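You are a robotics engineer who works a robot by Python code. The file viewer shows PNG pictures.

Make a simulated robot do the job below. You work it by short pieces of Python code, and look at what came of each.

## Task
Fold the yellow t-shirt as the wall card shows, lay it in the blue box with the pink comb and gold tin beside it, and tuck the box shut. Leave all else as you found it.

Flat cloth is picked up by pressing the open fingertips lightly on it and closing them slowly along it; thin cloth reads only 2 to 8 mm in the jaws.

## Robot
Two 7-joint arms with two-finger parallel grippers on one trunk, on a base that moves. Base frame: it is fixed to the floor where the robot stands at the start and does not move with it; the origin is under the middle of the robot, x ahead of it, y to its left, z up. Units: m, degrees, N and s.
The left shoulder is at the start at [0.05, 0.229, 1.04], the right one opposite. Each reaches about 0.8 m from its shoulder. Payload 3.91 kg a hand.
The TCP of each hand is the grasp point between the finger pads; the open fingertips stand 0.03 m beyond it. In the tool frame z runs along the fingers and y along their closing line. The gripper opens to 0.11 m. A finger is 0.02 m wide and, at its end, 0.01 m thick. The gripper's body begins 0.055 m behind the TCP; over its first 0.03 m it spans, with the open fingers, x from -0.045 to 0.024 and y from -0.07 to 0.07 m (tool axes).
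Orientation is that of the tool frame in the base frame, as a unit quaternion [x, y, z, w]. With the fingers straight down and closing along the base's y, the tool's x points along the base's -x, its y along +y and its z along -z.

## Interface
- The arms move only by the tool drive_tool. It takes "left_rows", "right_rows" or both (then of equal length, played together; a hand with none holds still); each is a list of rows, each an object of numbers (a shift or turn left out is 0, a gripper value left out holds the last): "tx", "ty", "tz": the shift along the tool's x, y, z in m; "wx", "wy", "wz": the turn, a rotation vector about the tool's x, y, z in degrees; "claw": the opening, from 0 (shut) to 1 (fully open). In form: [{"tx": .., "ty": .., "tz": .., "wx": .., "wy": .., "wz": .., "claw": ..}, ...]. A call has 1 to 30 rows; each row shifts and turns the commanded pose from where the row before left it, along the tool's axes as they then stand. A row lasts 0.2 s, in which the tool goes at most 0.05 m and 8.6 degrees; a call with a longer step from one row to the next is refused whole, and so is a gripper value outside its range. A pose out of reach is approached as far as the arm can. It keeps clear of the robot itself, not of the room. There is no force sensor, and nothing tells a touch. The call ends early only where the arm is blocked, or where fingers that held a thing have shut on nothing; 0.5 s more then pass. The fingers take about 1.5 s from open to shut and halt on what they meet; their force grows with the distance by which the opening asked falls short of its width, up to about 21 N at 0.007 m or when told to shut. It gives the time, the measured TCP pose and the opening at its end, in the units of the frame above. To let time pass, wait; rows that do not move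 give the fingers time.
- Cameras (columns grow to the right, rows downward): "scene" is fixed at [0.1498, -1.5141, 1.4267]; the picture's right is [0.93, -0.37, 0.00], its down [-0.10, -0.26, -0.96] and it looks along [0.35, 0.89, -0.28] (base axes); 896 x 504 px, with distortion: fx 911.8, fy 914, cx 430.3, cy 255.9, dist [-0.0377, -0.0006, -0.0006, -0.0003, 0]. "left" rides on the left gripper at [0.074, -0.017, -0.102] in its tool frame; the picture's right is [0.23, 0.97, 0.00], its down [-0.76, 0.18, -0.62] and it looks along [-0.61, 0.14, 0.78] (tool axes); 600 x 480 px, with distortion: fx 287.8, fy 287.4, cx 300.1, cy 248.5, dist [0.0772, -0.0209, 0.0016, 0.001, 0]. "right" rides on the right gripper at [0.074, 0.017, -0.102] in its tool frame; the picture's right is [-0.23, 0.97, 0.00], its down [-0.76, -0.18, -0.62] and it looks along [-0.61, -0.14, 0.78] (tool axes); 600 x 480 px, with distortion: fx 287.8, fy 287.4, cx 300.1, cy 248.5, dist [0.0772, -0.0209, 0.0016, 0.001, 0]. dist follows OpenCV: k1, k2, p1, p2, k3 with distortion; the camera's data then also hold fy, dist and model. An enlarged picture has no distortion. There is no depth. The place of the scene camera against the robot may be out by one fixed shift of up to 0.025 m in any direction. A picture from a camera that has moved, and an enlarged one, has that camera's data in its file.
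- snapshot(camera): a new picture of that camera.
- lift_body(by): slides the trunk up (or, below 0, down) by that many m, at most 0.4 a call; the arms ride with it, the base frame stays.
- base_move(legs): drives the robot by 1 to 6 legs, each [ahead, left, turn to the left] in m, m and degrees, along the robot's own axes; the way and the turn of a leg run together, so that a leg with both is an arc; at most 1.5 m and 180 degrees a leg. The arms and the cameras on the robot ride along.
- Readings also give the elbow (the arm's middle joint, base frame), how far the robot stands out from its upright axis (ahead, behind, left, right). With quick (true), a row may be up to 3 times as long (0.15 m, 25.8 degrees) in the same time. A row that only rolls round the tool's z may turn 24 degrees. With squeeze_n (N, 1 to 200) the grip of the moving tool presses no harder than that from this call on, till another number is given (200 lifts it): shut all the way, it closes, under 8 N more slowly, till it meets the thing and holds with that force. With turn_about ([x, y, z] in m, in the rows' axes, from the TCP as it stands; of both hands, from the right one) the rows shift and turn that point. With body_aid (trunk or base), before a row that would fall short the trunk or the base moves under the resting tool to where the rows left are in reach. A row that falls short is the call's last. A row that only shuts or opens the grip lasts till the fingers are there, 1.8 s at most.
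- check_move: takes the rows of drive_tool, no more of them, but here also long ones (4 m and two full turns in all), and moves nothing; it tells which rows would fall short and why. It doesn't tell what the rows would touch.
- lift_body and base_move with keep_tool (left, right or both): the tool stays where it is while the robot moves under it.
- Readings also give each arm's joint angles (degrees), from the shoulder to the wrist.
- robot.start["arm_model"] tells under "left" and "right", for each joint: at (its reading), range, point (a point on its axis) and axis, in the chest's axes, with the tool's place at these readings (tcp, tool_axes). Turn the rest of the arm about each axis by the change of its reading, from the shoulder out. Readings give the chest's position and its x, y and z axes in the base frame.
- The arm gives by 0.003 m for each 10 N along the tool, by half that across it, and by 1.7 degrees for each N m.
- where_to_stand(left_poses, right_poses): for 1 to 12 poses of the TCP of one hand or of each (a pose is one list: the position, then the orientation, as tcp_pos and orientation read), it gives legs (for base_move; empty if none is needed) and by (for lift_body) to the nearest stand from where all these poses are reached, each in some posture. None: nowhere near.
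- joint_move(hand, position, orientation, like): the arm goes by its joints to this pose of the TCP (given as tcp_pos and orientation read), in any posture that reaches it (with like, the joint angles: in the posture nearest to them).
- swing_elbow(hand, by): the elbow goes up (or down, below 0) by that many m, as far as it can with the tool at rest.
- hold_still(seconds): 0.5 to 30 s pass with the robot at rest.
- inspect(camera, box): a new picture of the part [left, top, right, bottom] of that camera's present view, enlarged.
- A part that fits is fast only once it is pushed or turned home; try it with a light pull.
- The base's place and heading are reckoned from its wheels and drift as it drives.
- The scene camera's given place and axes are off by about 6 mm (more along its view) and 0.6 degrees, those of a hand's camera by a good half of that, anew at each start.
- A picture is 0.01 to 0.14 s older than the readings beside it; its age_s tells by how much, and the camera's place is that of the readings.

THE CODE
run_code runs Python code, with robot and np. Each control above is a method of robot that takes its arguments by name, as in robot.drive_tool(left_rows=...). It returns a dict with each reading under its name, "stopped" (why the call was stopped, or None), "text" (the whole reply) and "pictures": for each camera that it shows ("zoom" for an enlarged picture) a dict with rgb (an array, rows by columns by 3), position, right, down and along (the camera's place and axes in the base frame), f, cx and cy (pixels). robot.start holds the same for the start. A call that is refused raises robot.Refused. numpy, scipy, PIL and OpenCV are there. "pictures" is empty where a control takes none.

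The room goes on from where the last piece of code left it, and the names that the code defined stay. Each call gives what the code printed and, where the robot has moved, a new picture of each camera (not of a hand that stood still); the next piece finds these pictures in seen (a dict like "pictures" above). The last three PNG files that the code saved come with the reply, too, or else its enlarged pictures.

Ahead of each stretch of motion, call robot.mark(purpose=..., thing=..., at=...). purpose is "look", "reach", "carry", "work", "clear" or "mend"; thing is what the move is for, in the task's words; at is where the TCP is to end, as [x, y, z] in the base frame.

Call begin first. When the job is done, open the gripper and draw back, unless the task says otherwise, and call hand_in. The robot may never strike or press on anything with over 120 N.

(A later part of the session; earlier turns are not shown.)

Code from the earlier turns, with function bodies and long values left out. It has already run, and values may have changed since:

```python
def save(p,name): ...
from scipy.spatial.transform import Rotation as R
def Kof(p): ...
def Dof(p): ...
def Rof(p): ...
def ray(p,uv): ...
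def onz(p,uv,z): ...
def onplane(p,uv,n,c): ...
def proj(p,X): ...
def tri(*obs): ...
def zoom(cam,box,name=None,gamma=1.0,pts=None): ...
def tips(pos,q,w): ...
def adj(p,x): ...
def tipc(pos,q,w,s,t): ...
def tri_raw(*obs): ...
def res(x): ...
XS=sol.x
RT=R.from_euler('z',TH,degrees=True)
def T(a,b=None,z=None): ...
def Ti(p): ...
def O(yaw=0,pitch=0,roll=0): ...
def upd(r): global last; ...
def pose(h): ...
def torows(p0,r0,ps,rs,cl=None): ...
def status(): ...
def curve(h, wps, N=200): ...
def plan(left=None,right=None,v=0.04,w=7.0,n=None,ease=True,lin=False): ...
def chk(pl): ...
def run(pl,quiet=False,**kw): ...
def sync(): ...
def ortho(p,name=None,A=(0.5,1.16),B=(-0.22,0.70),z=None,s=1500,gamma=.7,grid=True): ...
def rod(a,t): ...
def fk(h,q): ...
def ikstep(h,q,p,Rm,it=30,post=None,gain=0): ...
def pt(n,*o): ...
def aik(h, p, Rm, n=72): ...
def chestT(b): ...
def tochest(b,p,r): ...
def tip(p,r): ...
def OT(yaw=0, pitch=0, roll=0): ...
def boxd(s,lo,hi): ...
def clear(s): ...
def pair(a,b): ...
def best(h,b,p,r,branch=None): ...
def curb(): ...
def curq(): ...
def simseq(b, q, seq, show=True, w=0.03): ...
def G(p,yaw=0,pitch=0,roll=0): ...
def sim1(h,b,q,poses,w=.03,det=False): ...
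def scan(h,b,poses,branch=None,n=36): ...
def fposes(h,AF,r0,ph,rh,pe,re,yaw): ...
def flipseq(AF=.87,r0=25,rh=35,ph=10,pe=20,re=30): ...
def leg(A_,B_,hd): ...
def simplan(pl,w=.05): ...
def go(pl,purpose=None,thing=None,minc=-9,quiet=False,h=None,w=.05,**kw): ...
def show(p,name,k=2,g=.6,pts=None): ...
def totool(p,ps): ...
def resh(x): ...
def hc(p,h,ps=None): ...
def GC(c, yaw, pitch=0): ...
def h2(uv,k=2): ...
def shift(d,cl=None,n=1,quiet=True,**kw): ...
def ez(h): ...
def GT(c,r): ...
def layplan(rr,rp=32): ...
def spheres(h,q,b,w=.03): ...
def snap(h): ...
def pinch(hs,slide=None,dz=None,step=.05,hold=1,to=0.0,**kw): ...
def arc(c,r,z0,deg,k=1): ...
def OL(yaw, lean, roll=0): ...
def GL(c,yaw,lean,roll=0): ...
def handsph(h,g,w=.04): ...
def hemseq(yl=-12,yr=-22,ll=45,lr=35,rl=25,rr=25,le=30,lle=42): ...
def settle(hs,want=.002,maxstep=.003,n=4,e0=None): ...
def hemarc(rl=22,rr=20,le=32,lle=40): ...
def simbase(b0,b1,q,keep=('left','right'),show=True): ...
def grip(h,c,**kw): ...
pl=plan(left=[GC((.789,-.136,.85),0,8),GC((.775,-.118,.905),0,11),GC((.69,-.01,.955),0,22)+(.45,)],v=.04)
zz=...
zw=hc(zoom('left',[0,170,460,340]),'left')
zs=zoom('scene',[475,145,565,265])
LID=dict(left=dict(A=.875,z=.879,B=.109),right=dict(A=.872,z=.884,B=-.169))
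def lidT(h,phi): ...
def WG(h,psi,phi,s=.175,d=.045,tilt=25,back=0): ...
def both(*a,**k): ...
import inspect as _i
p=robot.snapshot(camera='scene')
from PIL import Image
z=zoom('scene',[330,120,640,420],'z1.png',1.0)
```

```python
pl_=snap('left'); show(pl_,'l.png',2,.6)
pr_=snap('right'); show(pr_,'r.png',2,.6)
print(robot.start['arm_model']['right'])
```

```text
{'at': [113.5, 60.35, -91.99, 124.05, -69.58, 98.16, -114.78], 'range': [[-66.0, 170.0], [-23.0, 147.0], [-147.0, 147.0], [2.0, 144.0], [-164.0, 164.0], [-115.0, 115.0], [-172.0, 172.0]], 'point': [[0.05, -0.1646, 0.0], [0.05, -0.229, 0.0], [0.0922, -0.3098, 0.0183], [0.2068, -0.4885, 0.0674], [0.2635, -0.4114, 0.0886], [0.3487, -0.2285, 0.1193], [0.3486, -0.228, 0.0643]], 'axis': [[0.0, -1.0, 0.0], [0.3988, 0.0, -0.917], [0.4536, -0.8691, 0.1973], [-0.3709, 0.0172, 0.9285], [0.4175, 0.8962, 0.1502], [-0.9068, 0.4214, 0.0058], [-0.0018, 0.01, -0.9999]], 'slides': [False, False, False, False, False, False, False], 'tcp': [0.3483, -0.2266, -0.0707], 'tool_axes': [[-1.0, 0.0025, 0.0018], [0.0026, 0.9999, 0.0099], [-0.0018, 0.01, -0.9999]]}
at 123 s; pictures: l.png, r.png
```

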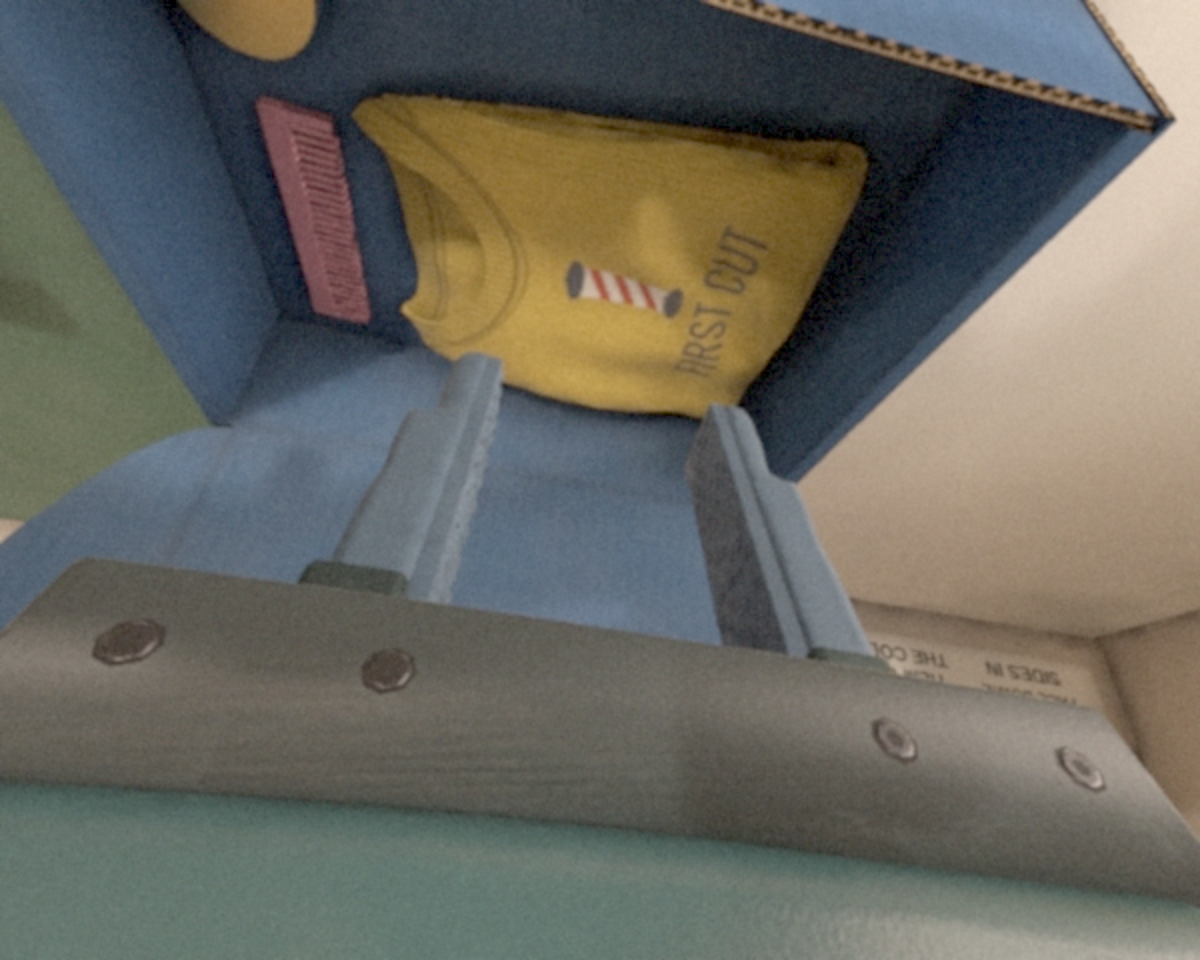

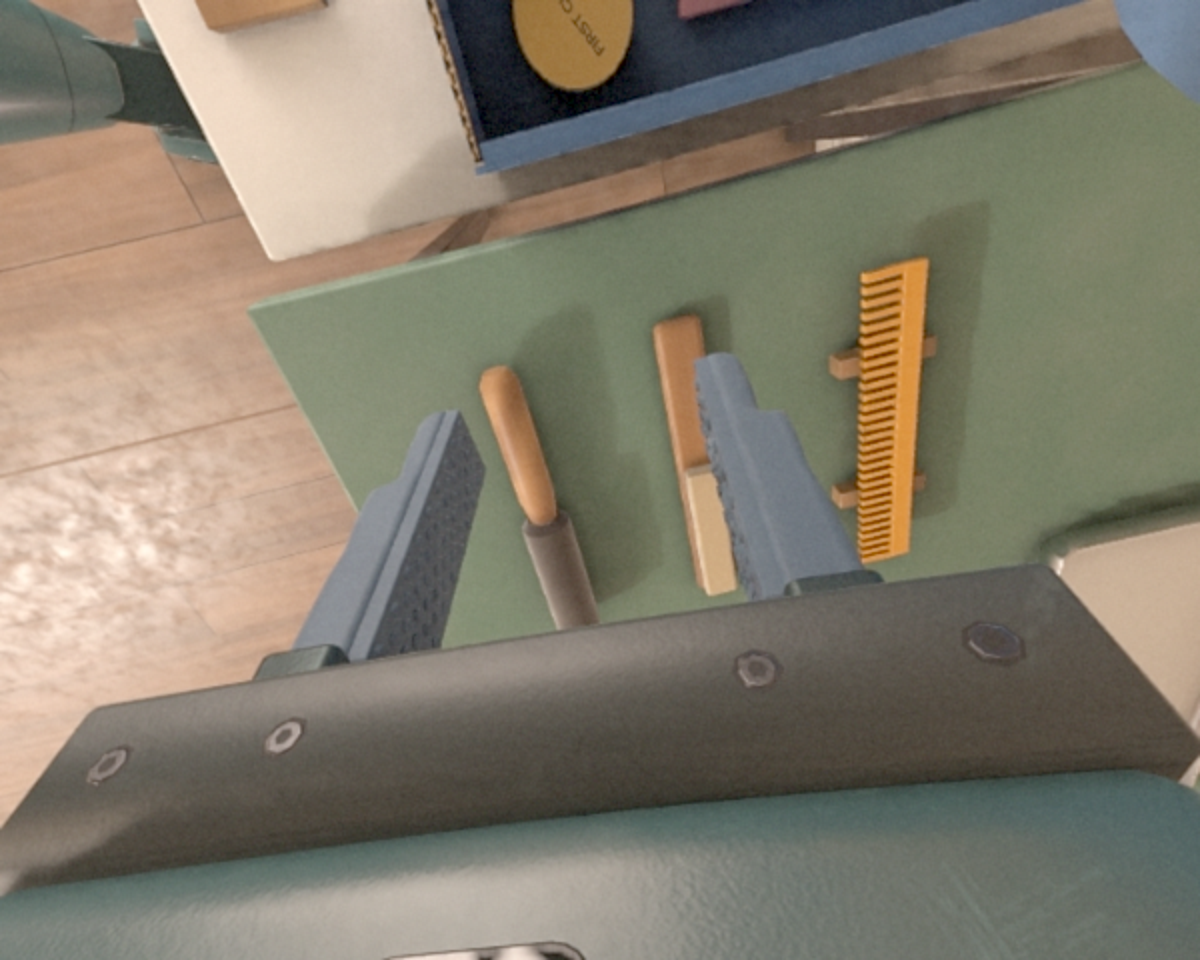

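```python
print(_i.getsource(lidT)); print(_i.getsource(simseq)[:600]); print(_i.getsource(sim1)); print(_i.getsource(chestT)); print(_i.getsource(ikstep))
def WG2(h,psi,phi,s=.13,d=.035,tilt=60,back=0,dpsi=0):
    sg=1 if h=='left' else -1; Rl,o=lidT(h,phi); Rw=R.from_euler('z',sg*psi,degrees=True); Rh=R.from_euler('z',sg*(psi+dpsi),degrees=True)
    p=o+Rl.apply(np.array([0,LID[h]['B'],s])+Rw.apply([0,sg*d,0]))
    r=RT*Rl*Rh*RT.inv()*OT(sg*90,0,-sg*tilt)
    return tip(p,r)-back*(RT.inv()*r).apply([0,0,1]),r
def FG(h,th,phi=0,r_=.035,dB=.04,tilt=55,back=0):
    sg=1 if h=='left' else -1; Rl,o=lidT(h,phi); Rf=R.from_euler('y',-th,degrees=True)
    p=o+Rl.apply(np.array([0,LID[h]['B']-sg*dB,.22])+Rf.apply([0,0,r_]))
    r=RT*Rl*Rf*RT.inv()*OT(sg*90,0,-sg*tilt)
    return tip(p,r)-back*(RT.inv()*r).apply([0,0,1]),r
def b2(*a,**k): return dict(left=WG2('left',*a,**k),right=WG2('right',*a,**k))
for b in [(.27,-.0,0,1.2),(.25,-.02,0,1.25)]:
    print('=====',b)
    q,em=simbase(curb(),b,curq(),keep=())
    seq=[('via',dict(left=G((.72,.22,1.05),45,20,-30),right=G((.78,-.24,1.17),-90,5,35))),
     ('hov',dict(left=WG2('left',0,0,back=.06),right=FG('right',0,back=.06))),
     ('in',dict(right=FG('right',0)))]+[('f%d'%t,dict(right=FG('right',t))) for t in (30,60,90,115)]+[('out',dict(right=FG('right',100,back=.07))),
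     ('hov2',dict(right=WG2('right',0,0,back=.06))),('in',b2(0,0))]+[('w%d'%t,b2(t,0)) for t in (25,50,75,100)]+[('l%d'%t,b2(100,t,tilt=tl)) for t,tl in ((22,56),(45,52))]
    simseq(b,q,seq)
```

```text
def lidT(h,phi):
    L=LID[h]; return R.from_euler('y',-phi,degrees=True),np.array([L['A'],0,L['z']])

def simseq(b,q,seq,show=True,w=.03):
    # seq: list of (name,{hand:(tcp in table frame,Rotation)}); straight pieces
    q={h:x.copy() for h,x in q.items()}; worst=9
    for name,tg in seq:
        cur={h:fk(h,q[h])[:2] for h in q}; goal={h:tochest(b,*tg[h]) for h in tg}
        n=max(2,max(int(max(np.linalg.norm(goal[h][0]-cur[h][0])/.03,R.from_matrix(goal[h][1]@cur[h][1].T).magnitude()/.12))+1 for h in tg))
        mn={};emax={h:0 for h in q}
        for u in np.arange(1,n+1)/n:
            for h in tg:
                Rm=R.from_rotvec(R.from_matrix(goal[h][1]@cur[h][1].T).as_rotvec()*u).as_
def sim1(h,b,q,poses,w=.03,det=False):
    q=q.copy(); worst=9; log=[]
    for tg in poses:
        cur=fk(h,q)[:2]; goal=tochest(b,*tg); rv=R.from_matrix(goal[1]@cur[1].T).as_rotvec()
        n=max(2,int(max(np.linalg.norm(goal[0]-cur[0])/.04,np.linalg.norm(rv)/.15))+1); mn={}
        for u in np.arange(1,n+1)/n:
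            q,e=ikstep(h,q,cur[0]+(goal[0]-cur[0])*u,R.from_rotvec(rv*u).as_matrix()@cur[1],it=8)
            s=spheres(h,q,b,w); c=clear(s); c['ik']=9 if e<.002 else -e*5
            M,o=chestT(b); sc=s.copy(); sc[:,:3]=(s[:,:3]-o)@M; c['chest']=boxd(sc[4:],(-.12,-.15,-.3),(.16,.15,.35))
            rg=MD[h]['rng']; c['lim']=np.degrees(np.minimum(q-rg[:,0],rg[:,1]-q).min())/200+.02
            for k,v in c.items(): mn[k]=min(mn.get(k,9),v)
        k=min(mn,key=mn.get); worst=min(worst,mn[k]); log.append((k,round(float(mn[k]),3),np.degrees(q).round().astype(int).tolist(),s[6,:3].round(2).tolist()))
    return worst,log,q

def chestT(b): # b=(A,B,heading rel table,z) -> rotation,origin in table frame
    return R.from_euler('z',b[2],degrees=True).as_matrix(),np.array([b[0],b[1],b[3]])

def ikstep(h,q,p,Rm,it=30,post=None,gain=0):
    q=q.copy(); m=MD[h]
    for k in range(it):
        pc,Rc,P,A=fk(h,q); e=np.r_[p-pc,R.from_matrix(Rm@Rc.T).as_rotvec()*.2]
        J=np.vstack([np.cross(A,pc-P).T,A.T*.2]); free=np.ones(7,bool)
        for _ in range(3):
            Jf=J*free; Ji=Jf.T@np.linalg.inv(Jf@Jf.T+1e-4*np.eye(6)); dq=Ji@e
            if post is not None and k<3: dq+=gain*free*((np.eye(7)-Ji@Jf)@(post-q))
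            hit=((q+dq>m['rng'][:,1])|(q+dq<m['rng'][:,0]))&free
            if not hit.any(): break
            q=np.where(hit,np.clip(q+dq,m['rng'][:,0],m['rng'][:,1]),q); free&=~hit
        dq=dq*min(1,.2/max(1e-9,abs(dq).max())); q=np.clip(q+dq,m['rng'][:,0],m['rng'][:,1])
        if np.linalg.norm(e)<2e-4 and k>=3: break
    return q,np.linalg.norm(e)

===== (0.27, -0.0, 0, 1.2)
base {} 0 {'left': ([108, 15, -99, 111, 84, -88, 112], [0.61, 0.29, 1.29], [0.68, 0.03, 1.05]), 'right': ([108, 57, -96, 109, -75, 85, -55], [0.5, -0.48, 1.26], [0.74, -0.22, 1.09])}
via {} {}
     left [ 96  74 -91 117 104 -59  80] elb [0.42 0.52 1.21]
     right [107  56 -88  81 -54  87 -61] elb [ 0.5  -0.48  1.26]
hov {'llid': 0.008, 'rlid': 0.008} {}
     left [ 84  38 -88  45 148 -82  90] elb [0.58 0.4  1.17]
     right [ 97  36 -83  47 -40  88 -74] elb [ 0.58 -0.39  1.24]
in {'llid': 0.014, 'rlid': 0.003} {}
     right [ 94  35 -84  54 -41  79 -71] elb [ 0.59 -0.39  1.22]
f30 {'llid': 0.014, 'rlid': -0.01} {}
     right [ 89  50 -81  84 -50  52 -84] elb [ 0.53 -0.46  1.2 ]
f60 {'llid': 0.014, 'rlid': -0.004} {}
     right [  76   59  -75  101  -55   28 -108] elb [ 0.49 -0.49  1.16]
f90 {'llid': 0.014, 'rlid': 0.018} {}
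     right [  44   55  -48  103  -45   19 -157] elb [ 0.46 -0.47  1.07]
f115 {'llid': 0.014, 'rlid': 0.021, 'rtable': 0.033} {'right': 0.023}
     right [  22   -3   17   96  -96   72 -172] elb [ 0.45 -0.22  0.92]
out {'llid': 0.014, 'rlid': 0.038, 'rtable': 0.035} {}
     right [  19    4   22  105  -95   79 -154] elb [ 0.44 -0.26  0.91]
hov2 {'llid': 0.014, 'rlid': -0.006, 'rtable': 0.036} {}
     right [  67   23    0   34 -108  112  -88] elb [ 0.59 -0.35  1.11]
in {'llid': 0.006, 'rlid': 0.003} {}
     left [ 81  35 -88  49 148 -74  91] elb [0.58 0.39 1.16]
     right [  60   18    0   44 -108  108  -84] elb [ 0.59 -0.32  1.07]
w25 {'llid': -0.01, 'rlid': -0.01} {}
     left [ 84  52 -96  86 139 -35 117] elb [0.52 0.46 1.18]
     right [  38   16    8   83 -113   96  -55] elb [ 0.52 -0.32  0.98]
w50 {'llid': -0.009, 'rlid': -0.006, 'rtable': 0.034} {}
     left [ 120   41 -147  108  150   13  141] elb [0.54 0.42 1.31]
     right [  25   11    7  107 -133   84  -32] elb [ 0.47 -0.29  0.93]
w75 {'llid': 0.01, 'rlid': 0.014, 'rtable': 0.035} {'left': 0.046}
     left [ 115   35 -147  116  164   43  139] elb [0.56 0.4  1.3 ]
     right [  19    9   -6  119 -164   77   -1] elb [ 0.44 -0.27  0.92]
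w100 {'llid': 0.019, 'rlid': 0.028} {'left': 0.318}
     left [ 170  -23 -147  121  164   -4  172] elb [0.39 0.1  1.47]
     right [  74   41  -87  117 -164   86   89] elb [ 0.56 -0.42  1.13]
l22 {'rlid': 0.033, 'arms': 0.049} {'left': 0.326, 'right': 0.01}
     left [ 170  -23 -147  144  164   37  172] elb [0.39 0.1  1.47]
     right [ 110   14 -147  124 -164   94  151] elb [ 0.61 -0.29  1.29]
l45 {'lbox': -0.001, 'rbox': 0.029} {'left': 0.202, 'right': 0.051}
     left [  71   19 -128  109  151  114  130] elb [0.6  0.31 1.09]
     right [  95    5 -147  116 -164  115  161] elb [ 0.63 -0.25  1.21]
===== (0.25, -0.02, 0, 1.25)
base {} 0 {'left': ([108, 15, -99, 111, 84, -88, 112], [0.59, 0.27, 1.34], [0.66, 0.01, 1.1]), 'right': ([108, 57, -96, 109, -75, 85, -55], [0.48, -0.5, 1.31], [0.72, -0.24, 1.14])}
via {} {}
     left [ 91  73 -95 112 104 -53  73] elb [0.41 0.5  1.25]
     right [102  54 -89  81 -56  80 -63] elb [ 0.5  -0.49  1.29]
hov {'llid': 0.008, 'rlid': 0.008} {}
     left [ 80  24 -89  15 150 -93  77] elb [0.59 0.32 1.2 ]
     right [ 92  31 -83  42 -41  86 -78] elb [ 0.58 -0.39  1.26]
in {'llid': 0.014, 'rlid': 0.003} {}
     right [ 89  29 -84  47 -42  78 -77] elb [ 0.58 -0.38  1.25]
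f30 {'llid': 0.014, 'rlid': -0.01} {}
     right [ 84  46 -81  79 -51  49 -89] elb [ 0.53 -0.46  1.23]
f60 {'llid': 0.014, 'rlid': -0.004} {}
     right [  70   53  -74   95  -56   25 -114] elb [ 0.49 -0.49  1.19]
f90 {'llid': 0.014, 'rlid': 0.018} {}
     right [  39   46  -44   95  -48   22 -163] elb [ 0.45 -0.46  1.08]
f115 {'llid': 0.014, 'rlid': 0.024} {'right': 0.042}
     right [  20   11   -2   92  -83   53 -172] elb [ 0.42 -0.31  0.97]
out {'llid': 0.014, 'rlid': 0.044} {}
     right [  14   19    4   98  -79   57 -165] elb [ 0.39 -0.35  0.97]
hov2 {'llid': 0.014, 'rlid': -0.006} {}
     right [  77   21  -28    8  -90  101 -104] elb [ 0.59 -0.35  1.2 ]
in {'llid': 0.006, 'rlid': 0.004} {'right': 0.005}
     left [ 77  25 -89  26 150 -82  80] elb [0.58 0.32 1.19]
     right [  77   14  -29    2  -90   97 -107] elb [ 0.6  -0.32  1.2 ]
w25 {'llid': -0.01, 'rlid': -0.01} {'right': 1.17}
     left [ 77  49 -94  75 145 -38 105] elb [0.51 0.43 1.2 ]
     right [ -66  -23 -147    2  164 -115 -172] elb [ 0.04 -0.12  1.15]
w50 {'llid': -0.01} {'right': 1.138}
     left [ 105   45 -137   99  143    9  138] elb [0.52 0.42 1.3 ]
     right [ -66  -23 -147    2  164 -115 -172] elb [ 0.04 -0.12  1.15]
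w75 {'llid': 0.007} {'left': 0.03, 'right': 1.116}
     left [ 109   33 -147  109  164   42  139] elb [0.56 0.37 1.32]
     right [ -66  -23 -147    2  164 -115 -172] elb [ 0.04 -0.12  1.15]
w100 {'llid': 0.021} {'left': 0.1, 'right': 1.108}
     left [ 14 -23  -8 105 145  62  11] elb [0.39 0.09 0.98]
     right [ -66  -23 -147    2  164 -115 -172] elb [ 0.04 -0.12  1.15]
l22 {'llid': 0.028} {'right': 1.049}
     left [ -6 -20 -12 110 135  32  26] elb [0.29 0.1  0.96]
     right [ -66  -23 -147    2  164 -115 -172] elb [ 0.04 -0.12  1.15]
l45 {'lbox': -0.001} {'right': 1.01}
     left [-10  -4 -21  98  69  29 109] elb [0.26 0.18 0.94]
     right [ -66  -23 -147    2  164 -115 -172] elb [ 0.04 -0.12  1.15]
at 123 s; pictures: none, as the robot has not moved
```

```python
def FP(th,al,w,r_=.035,B=-.09,tilt=15,back=0,h='right',phi=0):
    # back pad's tip edge lies on the flap's outer face; hand pitched by al; w opening
    sg=1 if h=='left' else -1; Rl,o=lidT(h,phi); Rf=R.from_euler('y',-th,degrees=True); Ra=R.from_euler('y',-al,degrees=True)
    p=o+Rl.apply(np.array([0,B,.22])+Rf.apply([.0025,0,r_])-Ra.apply([w/2,0,0]))
    r=RT*Rl*Ra*RT.inv()*OT(-90,0,-sg*tilt)
    return tip(p,r)-back*(RT.inv()*r).apply([0,0,1]),r
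YW={'left':90,'right':-90}
def WP(h,psi,gam,w,phi=0,pit=None,s=.172,dk=.033,tilt=20,back=0):
    # crease-side corner of the back pad on the wing's outer face; hand yawed by gam, pitched by pit
    sg=1 if h=='left' else -1; Rl,o=lidT(h,phi); Rw=R.from_euler('z',sg*psi,degrees=True); Rg=R.from_euler('z',sg*gam,degrees=True)
    Rp=R.from_euler('y',-(phi if pit is None else pit),degrees=True)
    k=o+Rl.apply(np.array([0,LID[h]['B'],s])+Rw.apply([.0025,sg*dk,0]))
    Rh=Rp*Rg; r=RT*Rh*RT.inv()*OT(YW[h],0,-sg*tilt)
    p=k+Rh.apply([-w/2,sg*.01*np.cos(np.radians(tilt)),-.01*np.sin(np.radians(tilt))])
    return tip(p,r)-back*(RT.inv()*r).apply([0,0,1]),r
def b3(*a,**k): return dict(left=WP('left',*a,**k),right=WP('right',*a,**k))
def mkseq():
    return [('via',dict(left=G((.76,.19,1.10),YW['left']*.5,10,-15),right=G((.78,-.16,1.17),-90,0,12))),
     ('hov',dict(left=WP('left',0,0,.005,back=.05),right=FP(0,0,.005,back=.055))),
     ('in',dict(right=FP(0,0,.005)))]+[('f%d'%t,dict(right=FP(t,a,w))) for t,a,w in ((30,35,.005),(55,60,.005),(85,55,.03),(115,50,.045))]+[('out',dict(right=FP(80,40,.045,back=.07))),
     ('hov2',dict(right=WP('right',0,0,.005,back=.06))),('in',b3(0,0,.005))]+[('w%d'%t,b3(t,g,w)) for t,g,w in ((25,32,.005),(50,57,.005),(75,35,.04),(97,0,.04))]+[('l%d'%t,b3(100,0,.04,phi=t,pit=t*.45)) for t in (28,57)]
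for yl in (90,-90):
  YW['left']=yl
  for b in [(.28,.02,0,1.2)]:
    print('=====',yl,b)
    q,em=simbase(curb(),b,curq(),keep=())
    simseq(b,q,mkseq())
```

```text
===== 90 (0.28, 0.02, 0, 1.2)
base {} 0 {'left': ([108, 15, -99, 111, 84, -88, 112], [0.62, 0.31, 1.29], [0.69, 0.05, 1.05]), 'right': ([108, 57, -96, 109, -75, 85, -55], [0.51, -0.46, 1.26], [0.75, -0.2, 1.09])}
via {} {}
     left [105  50 -89 104 103 -82  98] elb [0.54 0.48 1.25]
     right [114  40 -93  82 -64  96 -44] elb [ 0.56 -0.39  1.3 ]
hov {'llid': 0.011, 'rlid': 0.011} {}
     left [101  28 -92  57 114 -88 121] elb [0.61 0.38 1.26]
     right [112  17 -93  44 -65 100 -59] elb [ 0.61 -0.28  1.31]
in {'llid': 0.015, 'rlid': 0.003} {}
     right [107  19 -94  52 -66  93 -55] elb [ 0.62 -0.29  1.29]
f30 {'llid': 0.015, 'rlid': -0.01} {}
     right [112  40 -99 100 -96  62 -30] elb [ 0.56 -0.39  1.29]
f55 {'llid': 0.015, 'rlid': 0.0} {}
     right [ 107   47 -104  121 -140   56   -4] elb [ 0.55 -0.42  1.26]
f85 {'llid': 0.015, 'rlid': 0.023} {}
     right [ 107   47 -105  122 -137   56   -4] elb [ 0.55 -0.42  1.26]
f115 {'llid': 0.015, 'rlid': 0.03} {}
     right [ 106   47 -106  120 -132   55   -6] elb [ 0.55 -0.42  1.26]
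out {'llid': 0.015, 'rlid': 0.042} {}
     right [ 119   51 -101  121 -101   63  -19] elb [ 0.52 -0.44  1.3 ]
hov2 {'llid': 0.015, 'rlid': 0.013} {}
     right [ 107   36 -101   53  -60   91  -72] elb [ 0.58 -0.38  1.27]
in {'llid': 0.005, 'rlid': 0.003} {}
     left [ 97  27 -93  60 112 -83 122] elb [0.61 0.37 1.23]
     right [ 102   37 -102   59  -61   84  -69] elb [ 0.59 -0.38  1.25]
w25 {'llid': -0.01, 'rlid': -0.01} {}
     left [102  35 -98  81 104 -70 166] elb [0.59 0.41 1.25]
     right [ 108   46 -107   81  -68   70  -27] elb [ 0.55 -0.42  1.27]
w50 {'llid': -0.005, 'rlid': -0.002} {'left': 0.024}
     left [ 131   18 -147   85  147  -43  172] elb [0.57 0.33 1.38]
     right [ 114   47 -113   93  -78   65   10] elb [ 0.54 -0.42  1.28]
w75 {'llid': 0.003, 'rlid': 0.01} {}
     left [ 131   20 -143   91  142  -43  160] elb [0.56 0.34 1.38]
     right [ 111   47 -109   93  -71   67  -14] elb [ 0.54 -0.42  1.27]
w97 {'llid': 0.001, 'rlid': 0.01} {}
     left [ 120   24 -130   78  142  -61  122] elb [0.59 0.36 1.33]
     right [ 105   43 -103   80  -62   78  -57] elb [ 0.56 -0.41  1.26]
l28 {'llid': 0.007, 'rlid': 0.016} {}
     left [ 133   28 -144  112  124  -30  140] elb [0.55 0.38 1.38]
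     right [ 107   60 -108  113  -80   61  -43] elb [ 0.49 -0.47  1.24]
l57 {'lbox': 0.041, 'rbox': 0.045} {}
     left [ 78  52 -94 130  52 -60 172] elb [0.53 0.48 1.15]
     right [  98   70 -116  132 -116   45  -24] elb [ 0.45 -0.5   1.21]
===== -90 (0.28, 0.02, 0, 1.2)
base {} 0 {'left': ([108, 15, -99, 111, 84, -88, 112], [0.62, 0.31, 1.29], [0.69, 0.05, 1.05]), 'right': ([108, 57, -96, 109, -75, 85, -55], [0.51, -0.46, 1.26], [0.75, -0.2, 1.09])}
via {} {}
     left [106  50 -90 104 104 -81   8] elb [0.53 0.48 1.26]
     right [114  40 -93  82 -64  96 -44] elb [ 0.56 -0.39  1.3 ]
hov {'llid': 0.01, 'rlid': 0.011} {}
     left [ 99  28 -87  57 110 -90 -58] elb [0.61 0.37 1.25]
     right [112  17 -93  44 -65 100 -59] elb [ 0.61 -0.28  1.31]
in {'llid': 0.015, 'rlid': 0.003} {}
     right [107  19 -94  52 -66  93 -55] elb [ 0.62 -0.29  1.29]
f30 {'llid': 0.015, 'rlid': -0.01} {}
     right [112  40 -99 100 -96  62 -30] elb [ 0.56 -0.39  1.29]
f55 {'llid': 0.015, 'rlid': 0.0} {}
     right [ 107   47 -104  121 -140   56   -4] elb [ 0.55 -0.42  1.26]
f85 {'llid': 0.015, 'rlid': 0.023} {}
     right [ 107   47 -105  122 -137   56   -4] elb [ 0.55 -0.42  1.26]
f115 {'llid': 0.015, 'rlid': 0.03} {}
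     right [ 106   47 -106  120 -132   55   -6] elb [ 0.55 -0.42  1.26]
out {'llid': 0.015, 'rlid': 0.042} {}
     right [ 119   51 -101  121 -101   63  -19] elb [ 0.52 -0.44  1.3 ]
hov2 {'llid': 0.015, 'rlid': 0.013} {}
     right [ 107   36 -101   53  -60   91  -72] elb [ 0.58 -0.38  1.27]
in {'llid': 0.006, 'rlid': 0.003} {}
     left [ 95  27 -88  60 108 -85 -57] elb [0.61 0.37 1.22]
     right [ 102   37 -102   59  -61   84  -69] elb [ 0.59 -0.38  1.25]
w25 {'llid': -0.01, 'rlid': -0.01} {}
     left [ 98  35 -92  81 100 -74 -13] elb [0.59 0.41 1.24]
     right [ 108   46 -107   81  -68   70  -27] elb [ 0.55 -0.42  1.27]
w50 {'llid': -0.005, 'rlid': -0.002} {}
     left [102  35 -97  90  92 -71  23] elb [0.59 0.41 1.25]
     right [ 114   47 -113   93  -78   65   10] elb [ 0.54 -0.42  1.28]
w75 {'llid': 0.014, 'rlid': 0.01} {}
     left [100  35 -94  91  98 -72   0] elb [0.59 0.41 1.24]
     right [ 111   47 -109   93  -71   67  -14] elb [ 0.54 -0.42  1.27]
w97 {'llid': 0.001, 'rlid': 0.01} {}
     left [ 96  32 -89  78 108 -80 -44] elb [0.6  0.4  1.23]
     right [ 105   43 -103   80  -62   78  -57] elb [ 0.56 -0.41  1.26]
l28 {'llid': 0.007, 'rlid': 0.016} {}
     left [ 95  45 -94 112  90 -65 -26] elb [0.56 0.46 1.22]
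     right [ 107   60 -108  113  -80   61  -43] elb [ 0.49 -0.47  1.24]
l57 {'lbox': 0.041, 'rbox': 0.045} {}
     left [  85   51 -103  130   53  -57   -5] elb [0.54 0.48 1.18]
     right [  98   70 -116  132 -116   45  -24] elb [ 0.45 -0.5   1.21]
at 123 s; pictures: none, as the robot has not moved
```

```python
YW['left']=-90
for b in [(.27,.03,1,1.22),(.27,.03,1,1.25)]:
    print('=====',b)
    q,em=simbase(curb(),b,curq(),keep=())
    simseq(b,q,mkseq())
print(leg(.27,.03,1), curb())
```

```text
===== (0.27, 0.03, 1, 1.22)
base {} 0 {'left': ([108, 15, -99, 111, 84, -88, 112], [0.61, 0.32, 1.31], [0.68, 0.07, 1.07]), 'right': ([108, 57, -96, 109, -75, 85, -55], [0.5, -0.45, 1.28], [0.74, -0.18, 1.11])}
via {} {}
     left [104  47 -92 102 102 -78   8] elb [0.53 0.48 1.27]
     right [113  42 -94  83 -66  95 -46] elb [ 0.55 -0.39  1.31]
hov {'llid': 0.01, 'rlid': 0.011} {}
     left [ 97  23 -87  52 109 -88 -60] elb [0.6  0.37 1.26]
     right [110  19 -93  45 -66  98 -60] elb [ 0.61 -0.28  1.32]
in {'llid': 0.015, 'rlid': 0.003} {}
     right [105  21 -94  52 -67  92 -57] elb [ 0.61 -0.29  1.3 ]
f30 {'llid': 0.015, 'rlid': -0.01} {}
     right [ 110   43 -100  100  -98   60  -31] elb [ 0.56 -0.39  1.3 ]
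f55 {'llid': 0.015, 'rlid': 0.0} {}
     right [ 104   50 -104  120 -143   54   -4] elb [ 0.54 -0.42  1.27]
f85 {'llid': 0.015, 'rlid': 0.023} {}
     right [ 103   50 -105  121 -140   54   -5] elb [ 0.54 -0.42  1.26]
f115 {'llid': 0.015, 'rlid': 0.03} {}
     right [ 102   49 -106  120 -135   53   -6] elb [ 0.54 -0.42  1.26]
out {'llid': 0.015, 'rlid': 0.042} {}
     right [ 116   54 -102  122 -104   62  -20] elb [ 0.51 -0.43  1.3 ]
hov2 {'llid': 0.015, 'rlid': 0.013} {}
     right [ 105   37 -101   51  -60   90  -74] elb [ 0.58 -0.36  1.28]
in {'llid': 0.006, 'rlid': 0.003} {}
     left [ 93  22 -89  54 108 -83 -59] elb [0.61 0.36 1.24]
     right [ 100   37 -102   56  -61   83  -72] elb [ 0.58 -0.37  1.26]
w25 {'llid': -0.01, 'rlid': -0.01} {}
     left [ 96  31 -93  76 100 -71 -14] elb [0.59 0.41 1.25]
     right [ 106   47 -108   79  -69   68  -29] elb [ 0.55 -0.41  1.28]
w50 {'llid': -0.005, 'rlid': -0.002} {}
     left [100  31 -98  87  91 -69  22] elb [0.59 0.41 1.26]
     right [ 111   48 -114   91  -79   63    8] elb [ 0.54 -0.41  1.29]
w75 {'llid': 0.014, 'rlid': 0.01} {}
     left [ 98  31 -95  87  97 -69  -1] elb [0.59 0.41 1.26]
     right [ 109   49 -110   91  -72   65  -16] elb [ 0.54 -0.42  1.28]
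w97 {'llid': 0.001, 'rlid': 0.01} {}
     left [ 94  28 -90  74 107 -78 -46] elb [0.6  0.39 1.24]
     right [ 103   45 -104   78  -62   77  -60] elb [ 0.56 -0.4   1.27]
l28 {'llid': 0.007, 'rlid': 0.016} {}
     left [ 93  41 -96 108  88 -62 -26] elb [0.56 0.45 1.23]
     right [ 105   62 -109  111  -81   59  -45] elb [ 0.49 -0.46  1.26]
l57 {'lbox': 0.041, 'rbox': 0.045} {}
     left [  84   46 -104  125   50  -54   -4] elb [0.54 0.47 1.19]
     right [  96   72 -118  129 -118   42  -26] elb [ 0.44 -0.48  1.22]
===== (0.27, 0.03, 1, 1.25)
base {} 0 {'left': ([108, 15, -99, 111, 84, -88, 112], [0.61, 0.32, 1.34], [0.68, 0.07, 1.1]), 'right': ([108, 57, -96, 109, -75, 85, -55], [0.5, -0.45, 1.31], [0.74, -0.18, 1.14])}
via {} {}
     left [102  47 -95 103 100 -74   8] elb [0.53 0.48 1.29]
     right [110  44 -95  85 -68  92 -46] elb [ 0.55 -0.39  1.33]
hov {'llid': 0.01, 'rlid': 0.011} {}
     left [ 95  24 -89  54 109 -85 -61] elb [0.6  0.37 1.28]
     right [107  22 -94  50 -66  95 -58] elb [ 0.61 -0.29  1.34]
in {'llid': 0.015, 'rlid': 0.003} {}
     right [103  23 -95  55 -68  88 -56] elb [ 0.61 -0.29  1.31]
f30 {'llid': 0.015, 'rlid': -0.01} {}
     right [ 107   43 -102  102 -101   57  -29] elb [ 0.56 -0.39  1.32]
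f55 {'llid': 0.015, 'rlid': 0.0} {}
     right [  99   50 -105  120 -150   53   -2] elb [ 0.54 -0.42  1.28]
f85 {'llid': 0.015, 'rlid': 0.023} {}
     right [  99   50 -106  121 -146   53   -2] elb [ 0.54 -0.42  1.28]
f115 {'llid': 0.015, 'rlid': 0.03} {}
     right [  98   49 -107  119 -141   52   -4] elb [ 0.54 -0.42  1.27]
out {'llid': 0.015, 'rlid': 0.042} {}
     right [ 113   54 -104  123 -110   60  -17] elb [ 0.51 -0.44  1.32]
hov2 {'llid': 0.015, 'rlid': 0.013} {}
     right [ 102   38 -102   54  -60   87  -75] elb [ 0.58 -0.37  1.3 ]
in {'llid': 0.006, 'rlid': 0.003} {}
     left [ 91  23 -90  55 108 -80 -60] elb [0.61 0.37 1.25]
     right [  97   38 -103   57  -61   79  -73] elb [ 0.58 -0.37  1.28]
w25 {'llid': -0.01, 'rlid': -0.01} {}
     left [ 94  31 -96  77  99 -68 -14] elb [0.59 0.41 1.27]
     right [ 103   47 -110   79  -69   65  -30] elb [ 0.55 -0.41  1.3 ]
w50 {'llid': -0.005, 'rlid': -0.002} {}
     left [  98   31 -101   87   89  -65   23] elb [0.59 0.41 1.28]
     right [ 109   48 -116   92  -80   59    9] elb [ 0.54 -0.41  1.31]
w75 {'llid': 0.014, 'rlid': 0.01} {}
     left [ 96  31 -98  87  96 -66  -1] elb [0.59 0.41 1.28]
     right [ 107   49 -112   92  -74   61  -16] elb [ 0.54 -0.42  1.31]
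w97 {'llid': 0.001, 'rlid': 0.01} {}
     left [ 92  28 -93  74 107 -75 -47] elb [0.6  0.39 1.26]
     right [ 101   45 -106   78  -63   73  -60] elb [ 0.56 -0.4   1.29]
l28 {'llid': 0.007, 'rlid': 0.016} {}
     left [ 91  41 -99 107  86 -58 -26] elb [0.56 0.45 1.25]
     right [ 102   61 -112  111  -83   55  -45] elb [ 0.49 -0.46  1.28]
l57 {'lbox': 0.041, 'rbox': 0.045} {}
     left [  81   45 -107  123   45  -52   -2] elb [0.54 0.47 1.21]
     right [  92   70 -120  126 -124   38  -23] elb [ 0.45 -0.48  1.24]
[-0.010928662914316998, -0.07092601287086184, 16.5] (np.float64(0.2901621539304911), np.float64(0.09320109670179826), -15.5, np.float64(1.1223))
at 123 s; pictures: none, as the robot has not moved
```

```python
robot.mark(purpose='reach',thing='blue box lid',at=T(.74,-.18,1.13).tolist())
upd(robot.lift_body(by=0.10)); sync()
upd(robot.base_move(legs=[leg(.27,.03,1)])); sync(); status(); print(curb())
pl_=snap('left'); show(pl_,'l.png',2,.6)
pr_=snap('right'); show(pr_,'r.png',2,.6)
```

```text
left tcp [0.6799 0.0394 1.0876] z [ 0.36  0.1  -0.93] y [-0.29  0.96 -0.  ] w 0.0496 elb [0.607 0.316 1.312] q [107.9, 14.5, -99.1, 110.9, 84.1, -87.5, 111.8]
right tcp [ 0.7167 -0.1953  1.1295] z [ 0.09  0.17 -0.98] y [0.95 0.28 0.14] w 0.0576 elb [ 0.503 -0.452  1.279] q [108.9, 57.2, -96.0, 108.5, -75.2, 85.2, -54.8]
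t 125.9 base [0.2704 0.0221] -12.1 chest z 1.2209 out [0.5, 0.3, 0.34, 0.54] stopped None
(np.float64(0.270162356900922), np.float64(0.02415431459882087), 0.7000000000000011, np.float64(1.2209))
at 126 s; pictures: scene, right, left, l.png, r.png
```

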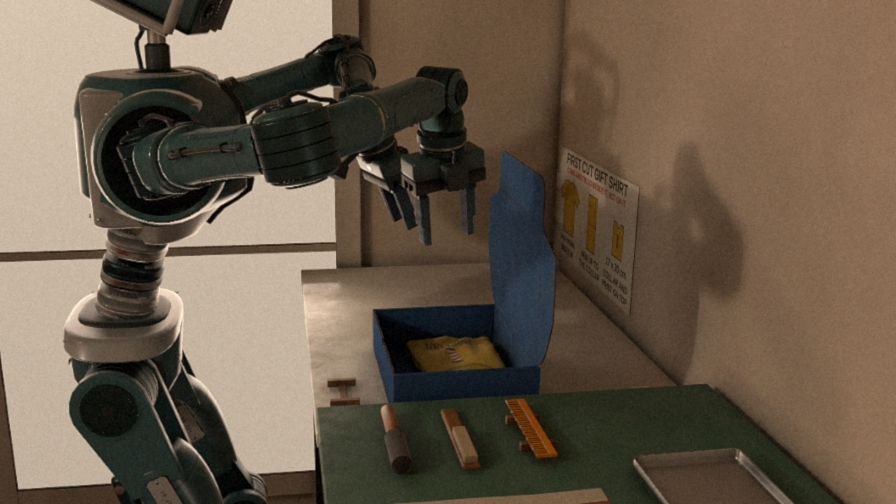

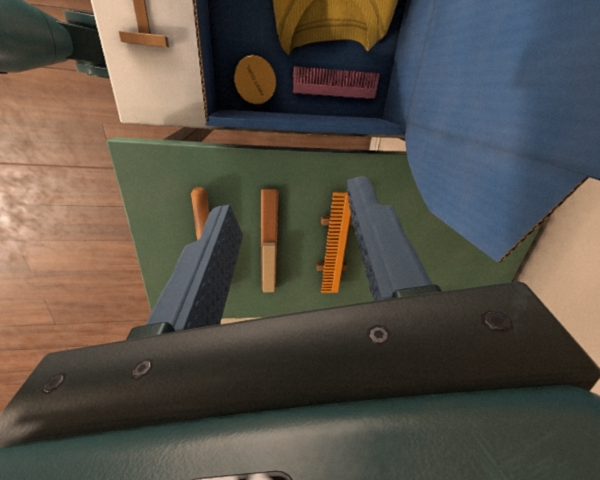

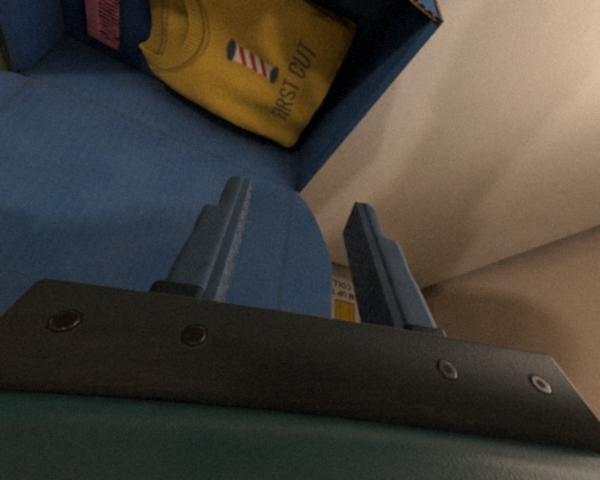

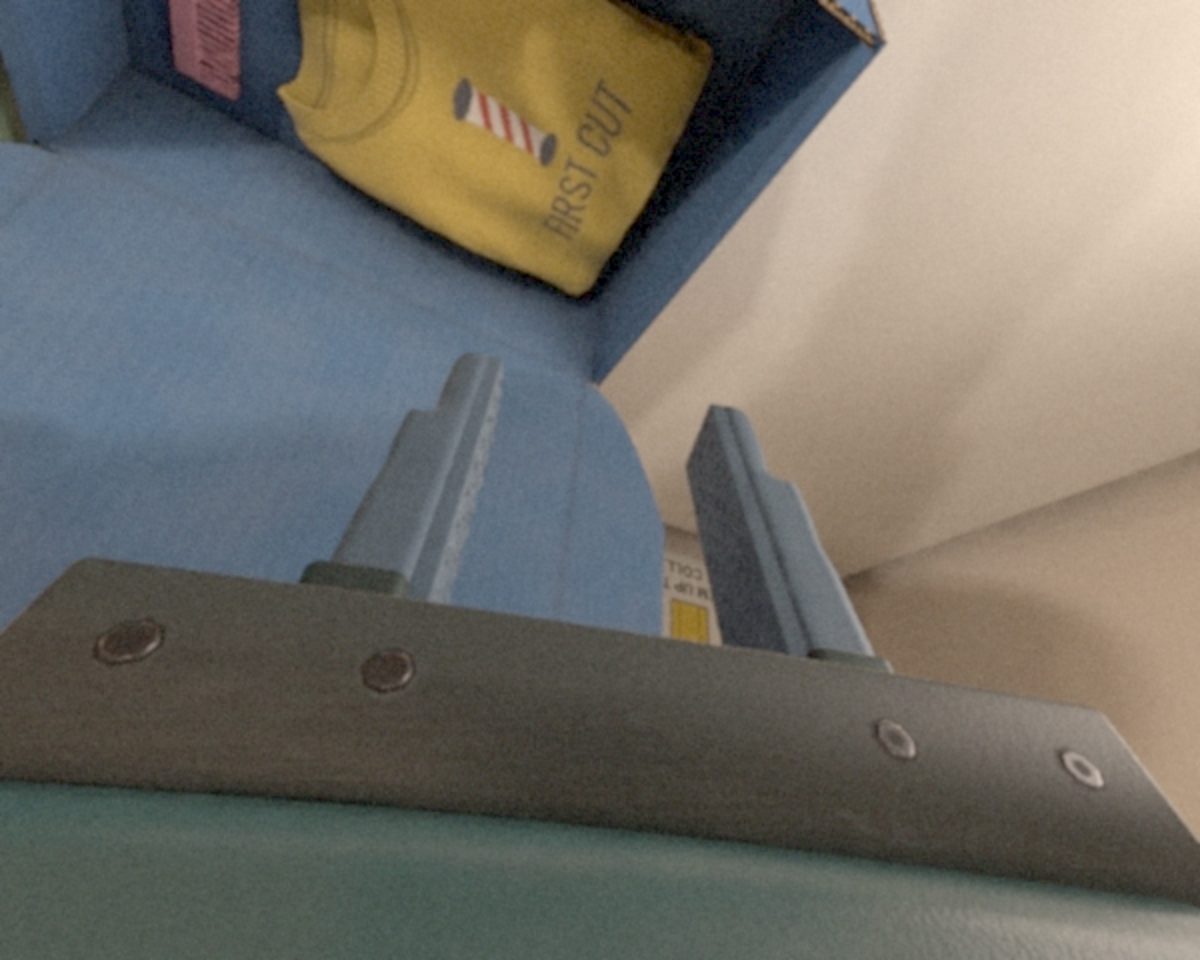

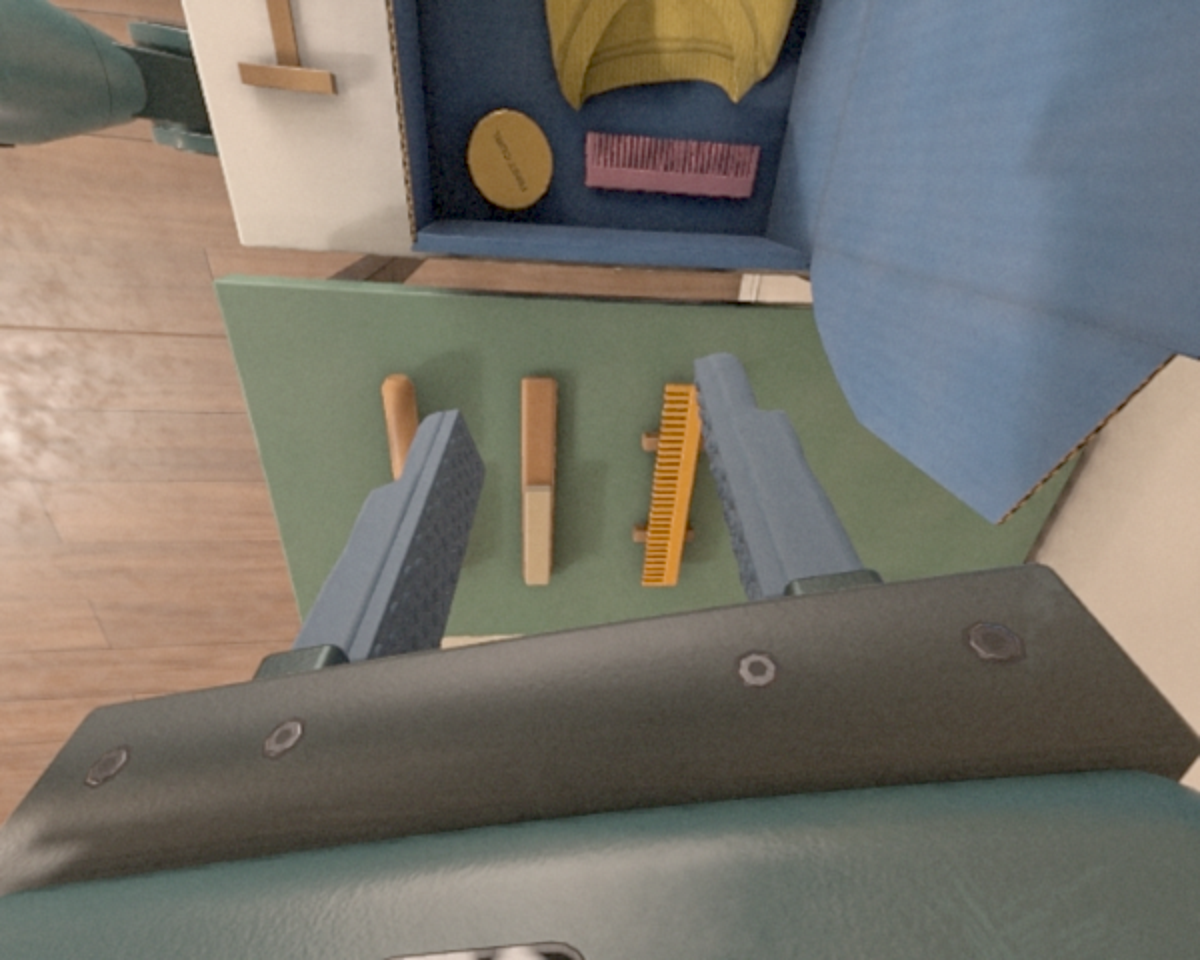

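```python
pl0,pr0=pl_,pr_
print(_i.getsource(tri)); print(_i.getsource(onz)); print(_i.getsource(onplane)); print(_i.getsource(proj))
print('R front corner',onz(pr0,[(414/2,249/2)],.884), 'hinge', onz(pr0,[(812/2,266/2)],.884))
pl=plan(left=[G((.76,.17,1.11),-40,10,-12)+(.45,),WP('left',0,0,.005,back=.055)+(.4,)],
        right=[G((.775,-.15,1.185),-85,2,12)+(.45,),FP(0,0,.005,back=.06)+(.4,)],v=.04,w=7.5)
go(pl,'reach','front flap and side wing of the blue box',minc=0.004,h='right')
pl_=snap('left'); show(pl_,'l.png',2,.6)
pr_=snap('right'); show(pr_,'r.png',2,.6)
```

```text
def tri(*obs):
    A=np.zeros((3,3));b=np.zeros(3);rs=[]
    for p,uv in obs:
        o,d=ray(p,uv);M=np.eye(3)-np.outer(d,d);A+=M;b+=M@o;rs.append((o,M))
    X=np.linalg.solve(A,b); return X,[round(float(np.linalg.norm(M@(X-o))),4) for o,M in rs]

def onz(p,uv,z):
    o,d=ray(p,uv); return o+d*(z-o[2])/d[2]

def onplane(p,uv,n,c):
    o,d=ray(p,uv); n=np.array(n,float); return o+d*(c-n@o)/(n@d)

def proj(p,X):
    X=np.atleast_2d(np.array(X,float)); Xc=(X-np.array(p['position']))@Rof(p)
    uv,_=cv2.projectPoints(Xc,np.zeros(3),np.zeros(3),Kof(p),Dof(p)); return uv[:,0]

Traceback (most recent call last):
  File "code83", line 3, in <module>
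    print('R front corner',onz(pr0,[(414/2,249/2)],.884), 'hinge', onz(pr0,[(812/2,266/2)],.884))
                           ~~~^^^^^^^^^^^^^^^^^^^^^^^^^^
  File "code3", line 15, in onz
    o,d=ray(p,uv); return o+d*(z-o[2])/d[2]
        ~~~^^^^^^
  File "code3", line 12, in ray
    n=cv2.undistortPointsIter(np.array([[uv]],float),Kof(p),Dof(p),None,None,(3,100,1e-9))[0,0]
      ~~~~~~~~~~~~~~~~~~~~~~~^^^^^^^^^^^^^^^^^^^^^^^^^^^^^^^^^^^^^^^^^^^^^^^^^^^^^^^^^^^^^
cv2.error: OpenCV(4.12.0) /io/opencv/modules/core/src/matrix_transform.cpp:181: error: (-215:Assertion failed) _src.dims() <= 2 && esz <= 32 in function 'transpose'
at 126 s; pictures: none, as the robot has not moved
```

```python
print('R front corner',Ti(onz(pr0,(414/2,249/2),.884)), 'hinge', Ti(onz(pr0,(812/2,266/2),.884)))
print('L front corner',Ti(onz(pl0,(884/2,42/2),.879)), 'hinge', Ti(onz(pl0,(598/2,384/2),.879)))
pl=plan(left=[G((.76,.17,1.11),-40,10,-12)+(.45,),WP('left',0,0,.005,back=.055)+(.4,)],
        right=[G((.775,-.15,1.185),-85,2,12)+(.45,),FP(0,0,.005,back=.06)+(.4,)],v=.04,w=7.5)
go(pl,'reach','front flap and side wing of the blue box',minc=0.004,h='right')
pl_=snap('left'); show(pl_,'l.png',2,.6)
pr_=snap('right'); show(pr_,'r.png',2,.6)
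```

```text
R front corner [ 0.641  -0.1774  0.884 ] hinge [ 0.871  -0.1755  0.884 ]
L front corner [0.6413 0.1197 0.879 ] hinge [0.8712 0.123  0.879 ]
sim {'llid': 0.018, 'rlid': 0.021} {'left': ([97, 24, -87, 53, 109, -89, -61], [0.6, 0.37, 1.26]), 'right': ([110, 18, -94, 43, -65, 99, -60], [0.61, -0.28, 1.32])}
17 rows: every row is in reach
left err mm [-0.3 -0.1 -0.4] deg 0.2
right err mm [ 0.4 -0.6 -0.7] deg 0.2
left tcp [0.8747 0.1804 1.1271] z [-0.   -0.34 -0.94] y [ 1. -0. -0.] w 0.0456 elb [0.604 0.366 1.256] q [96.7, 24.2, -85.5, 52.7, 108.1, -89.8, -60.6]
right tcp [ 0.8724 -0.1138  1.2252] z [ 0.    0.26 -0.97] y [ 1. -0.  0.] w 0.0436 elb [ 0.609 -0.277  1.321] q [109.5, 17.9, -91.8, 43.3, -66.8, 99.2, -59.6]
t 129.8 base [0.2704 0.0218] -12.1 chest z 1.2207 out [0.66, 0.3, 0.4, 0.36] stopped None
at 130 s; pictures: scene, right, left, l.png, r.png
```

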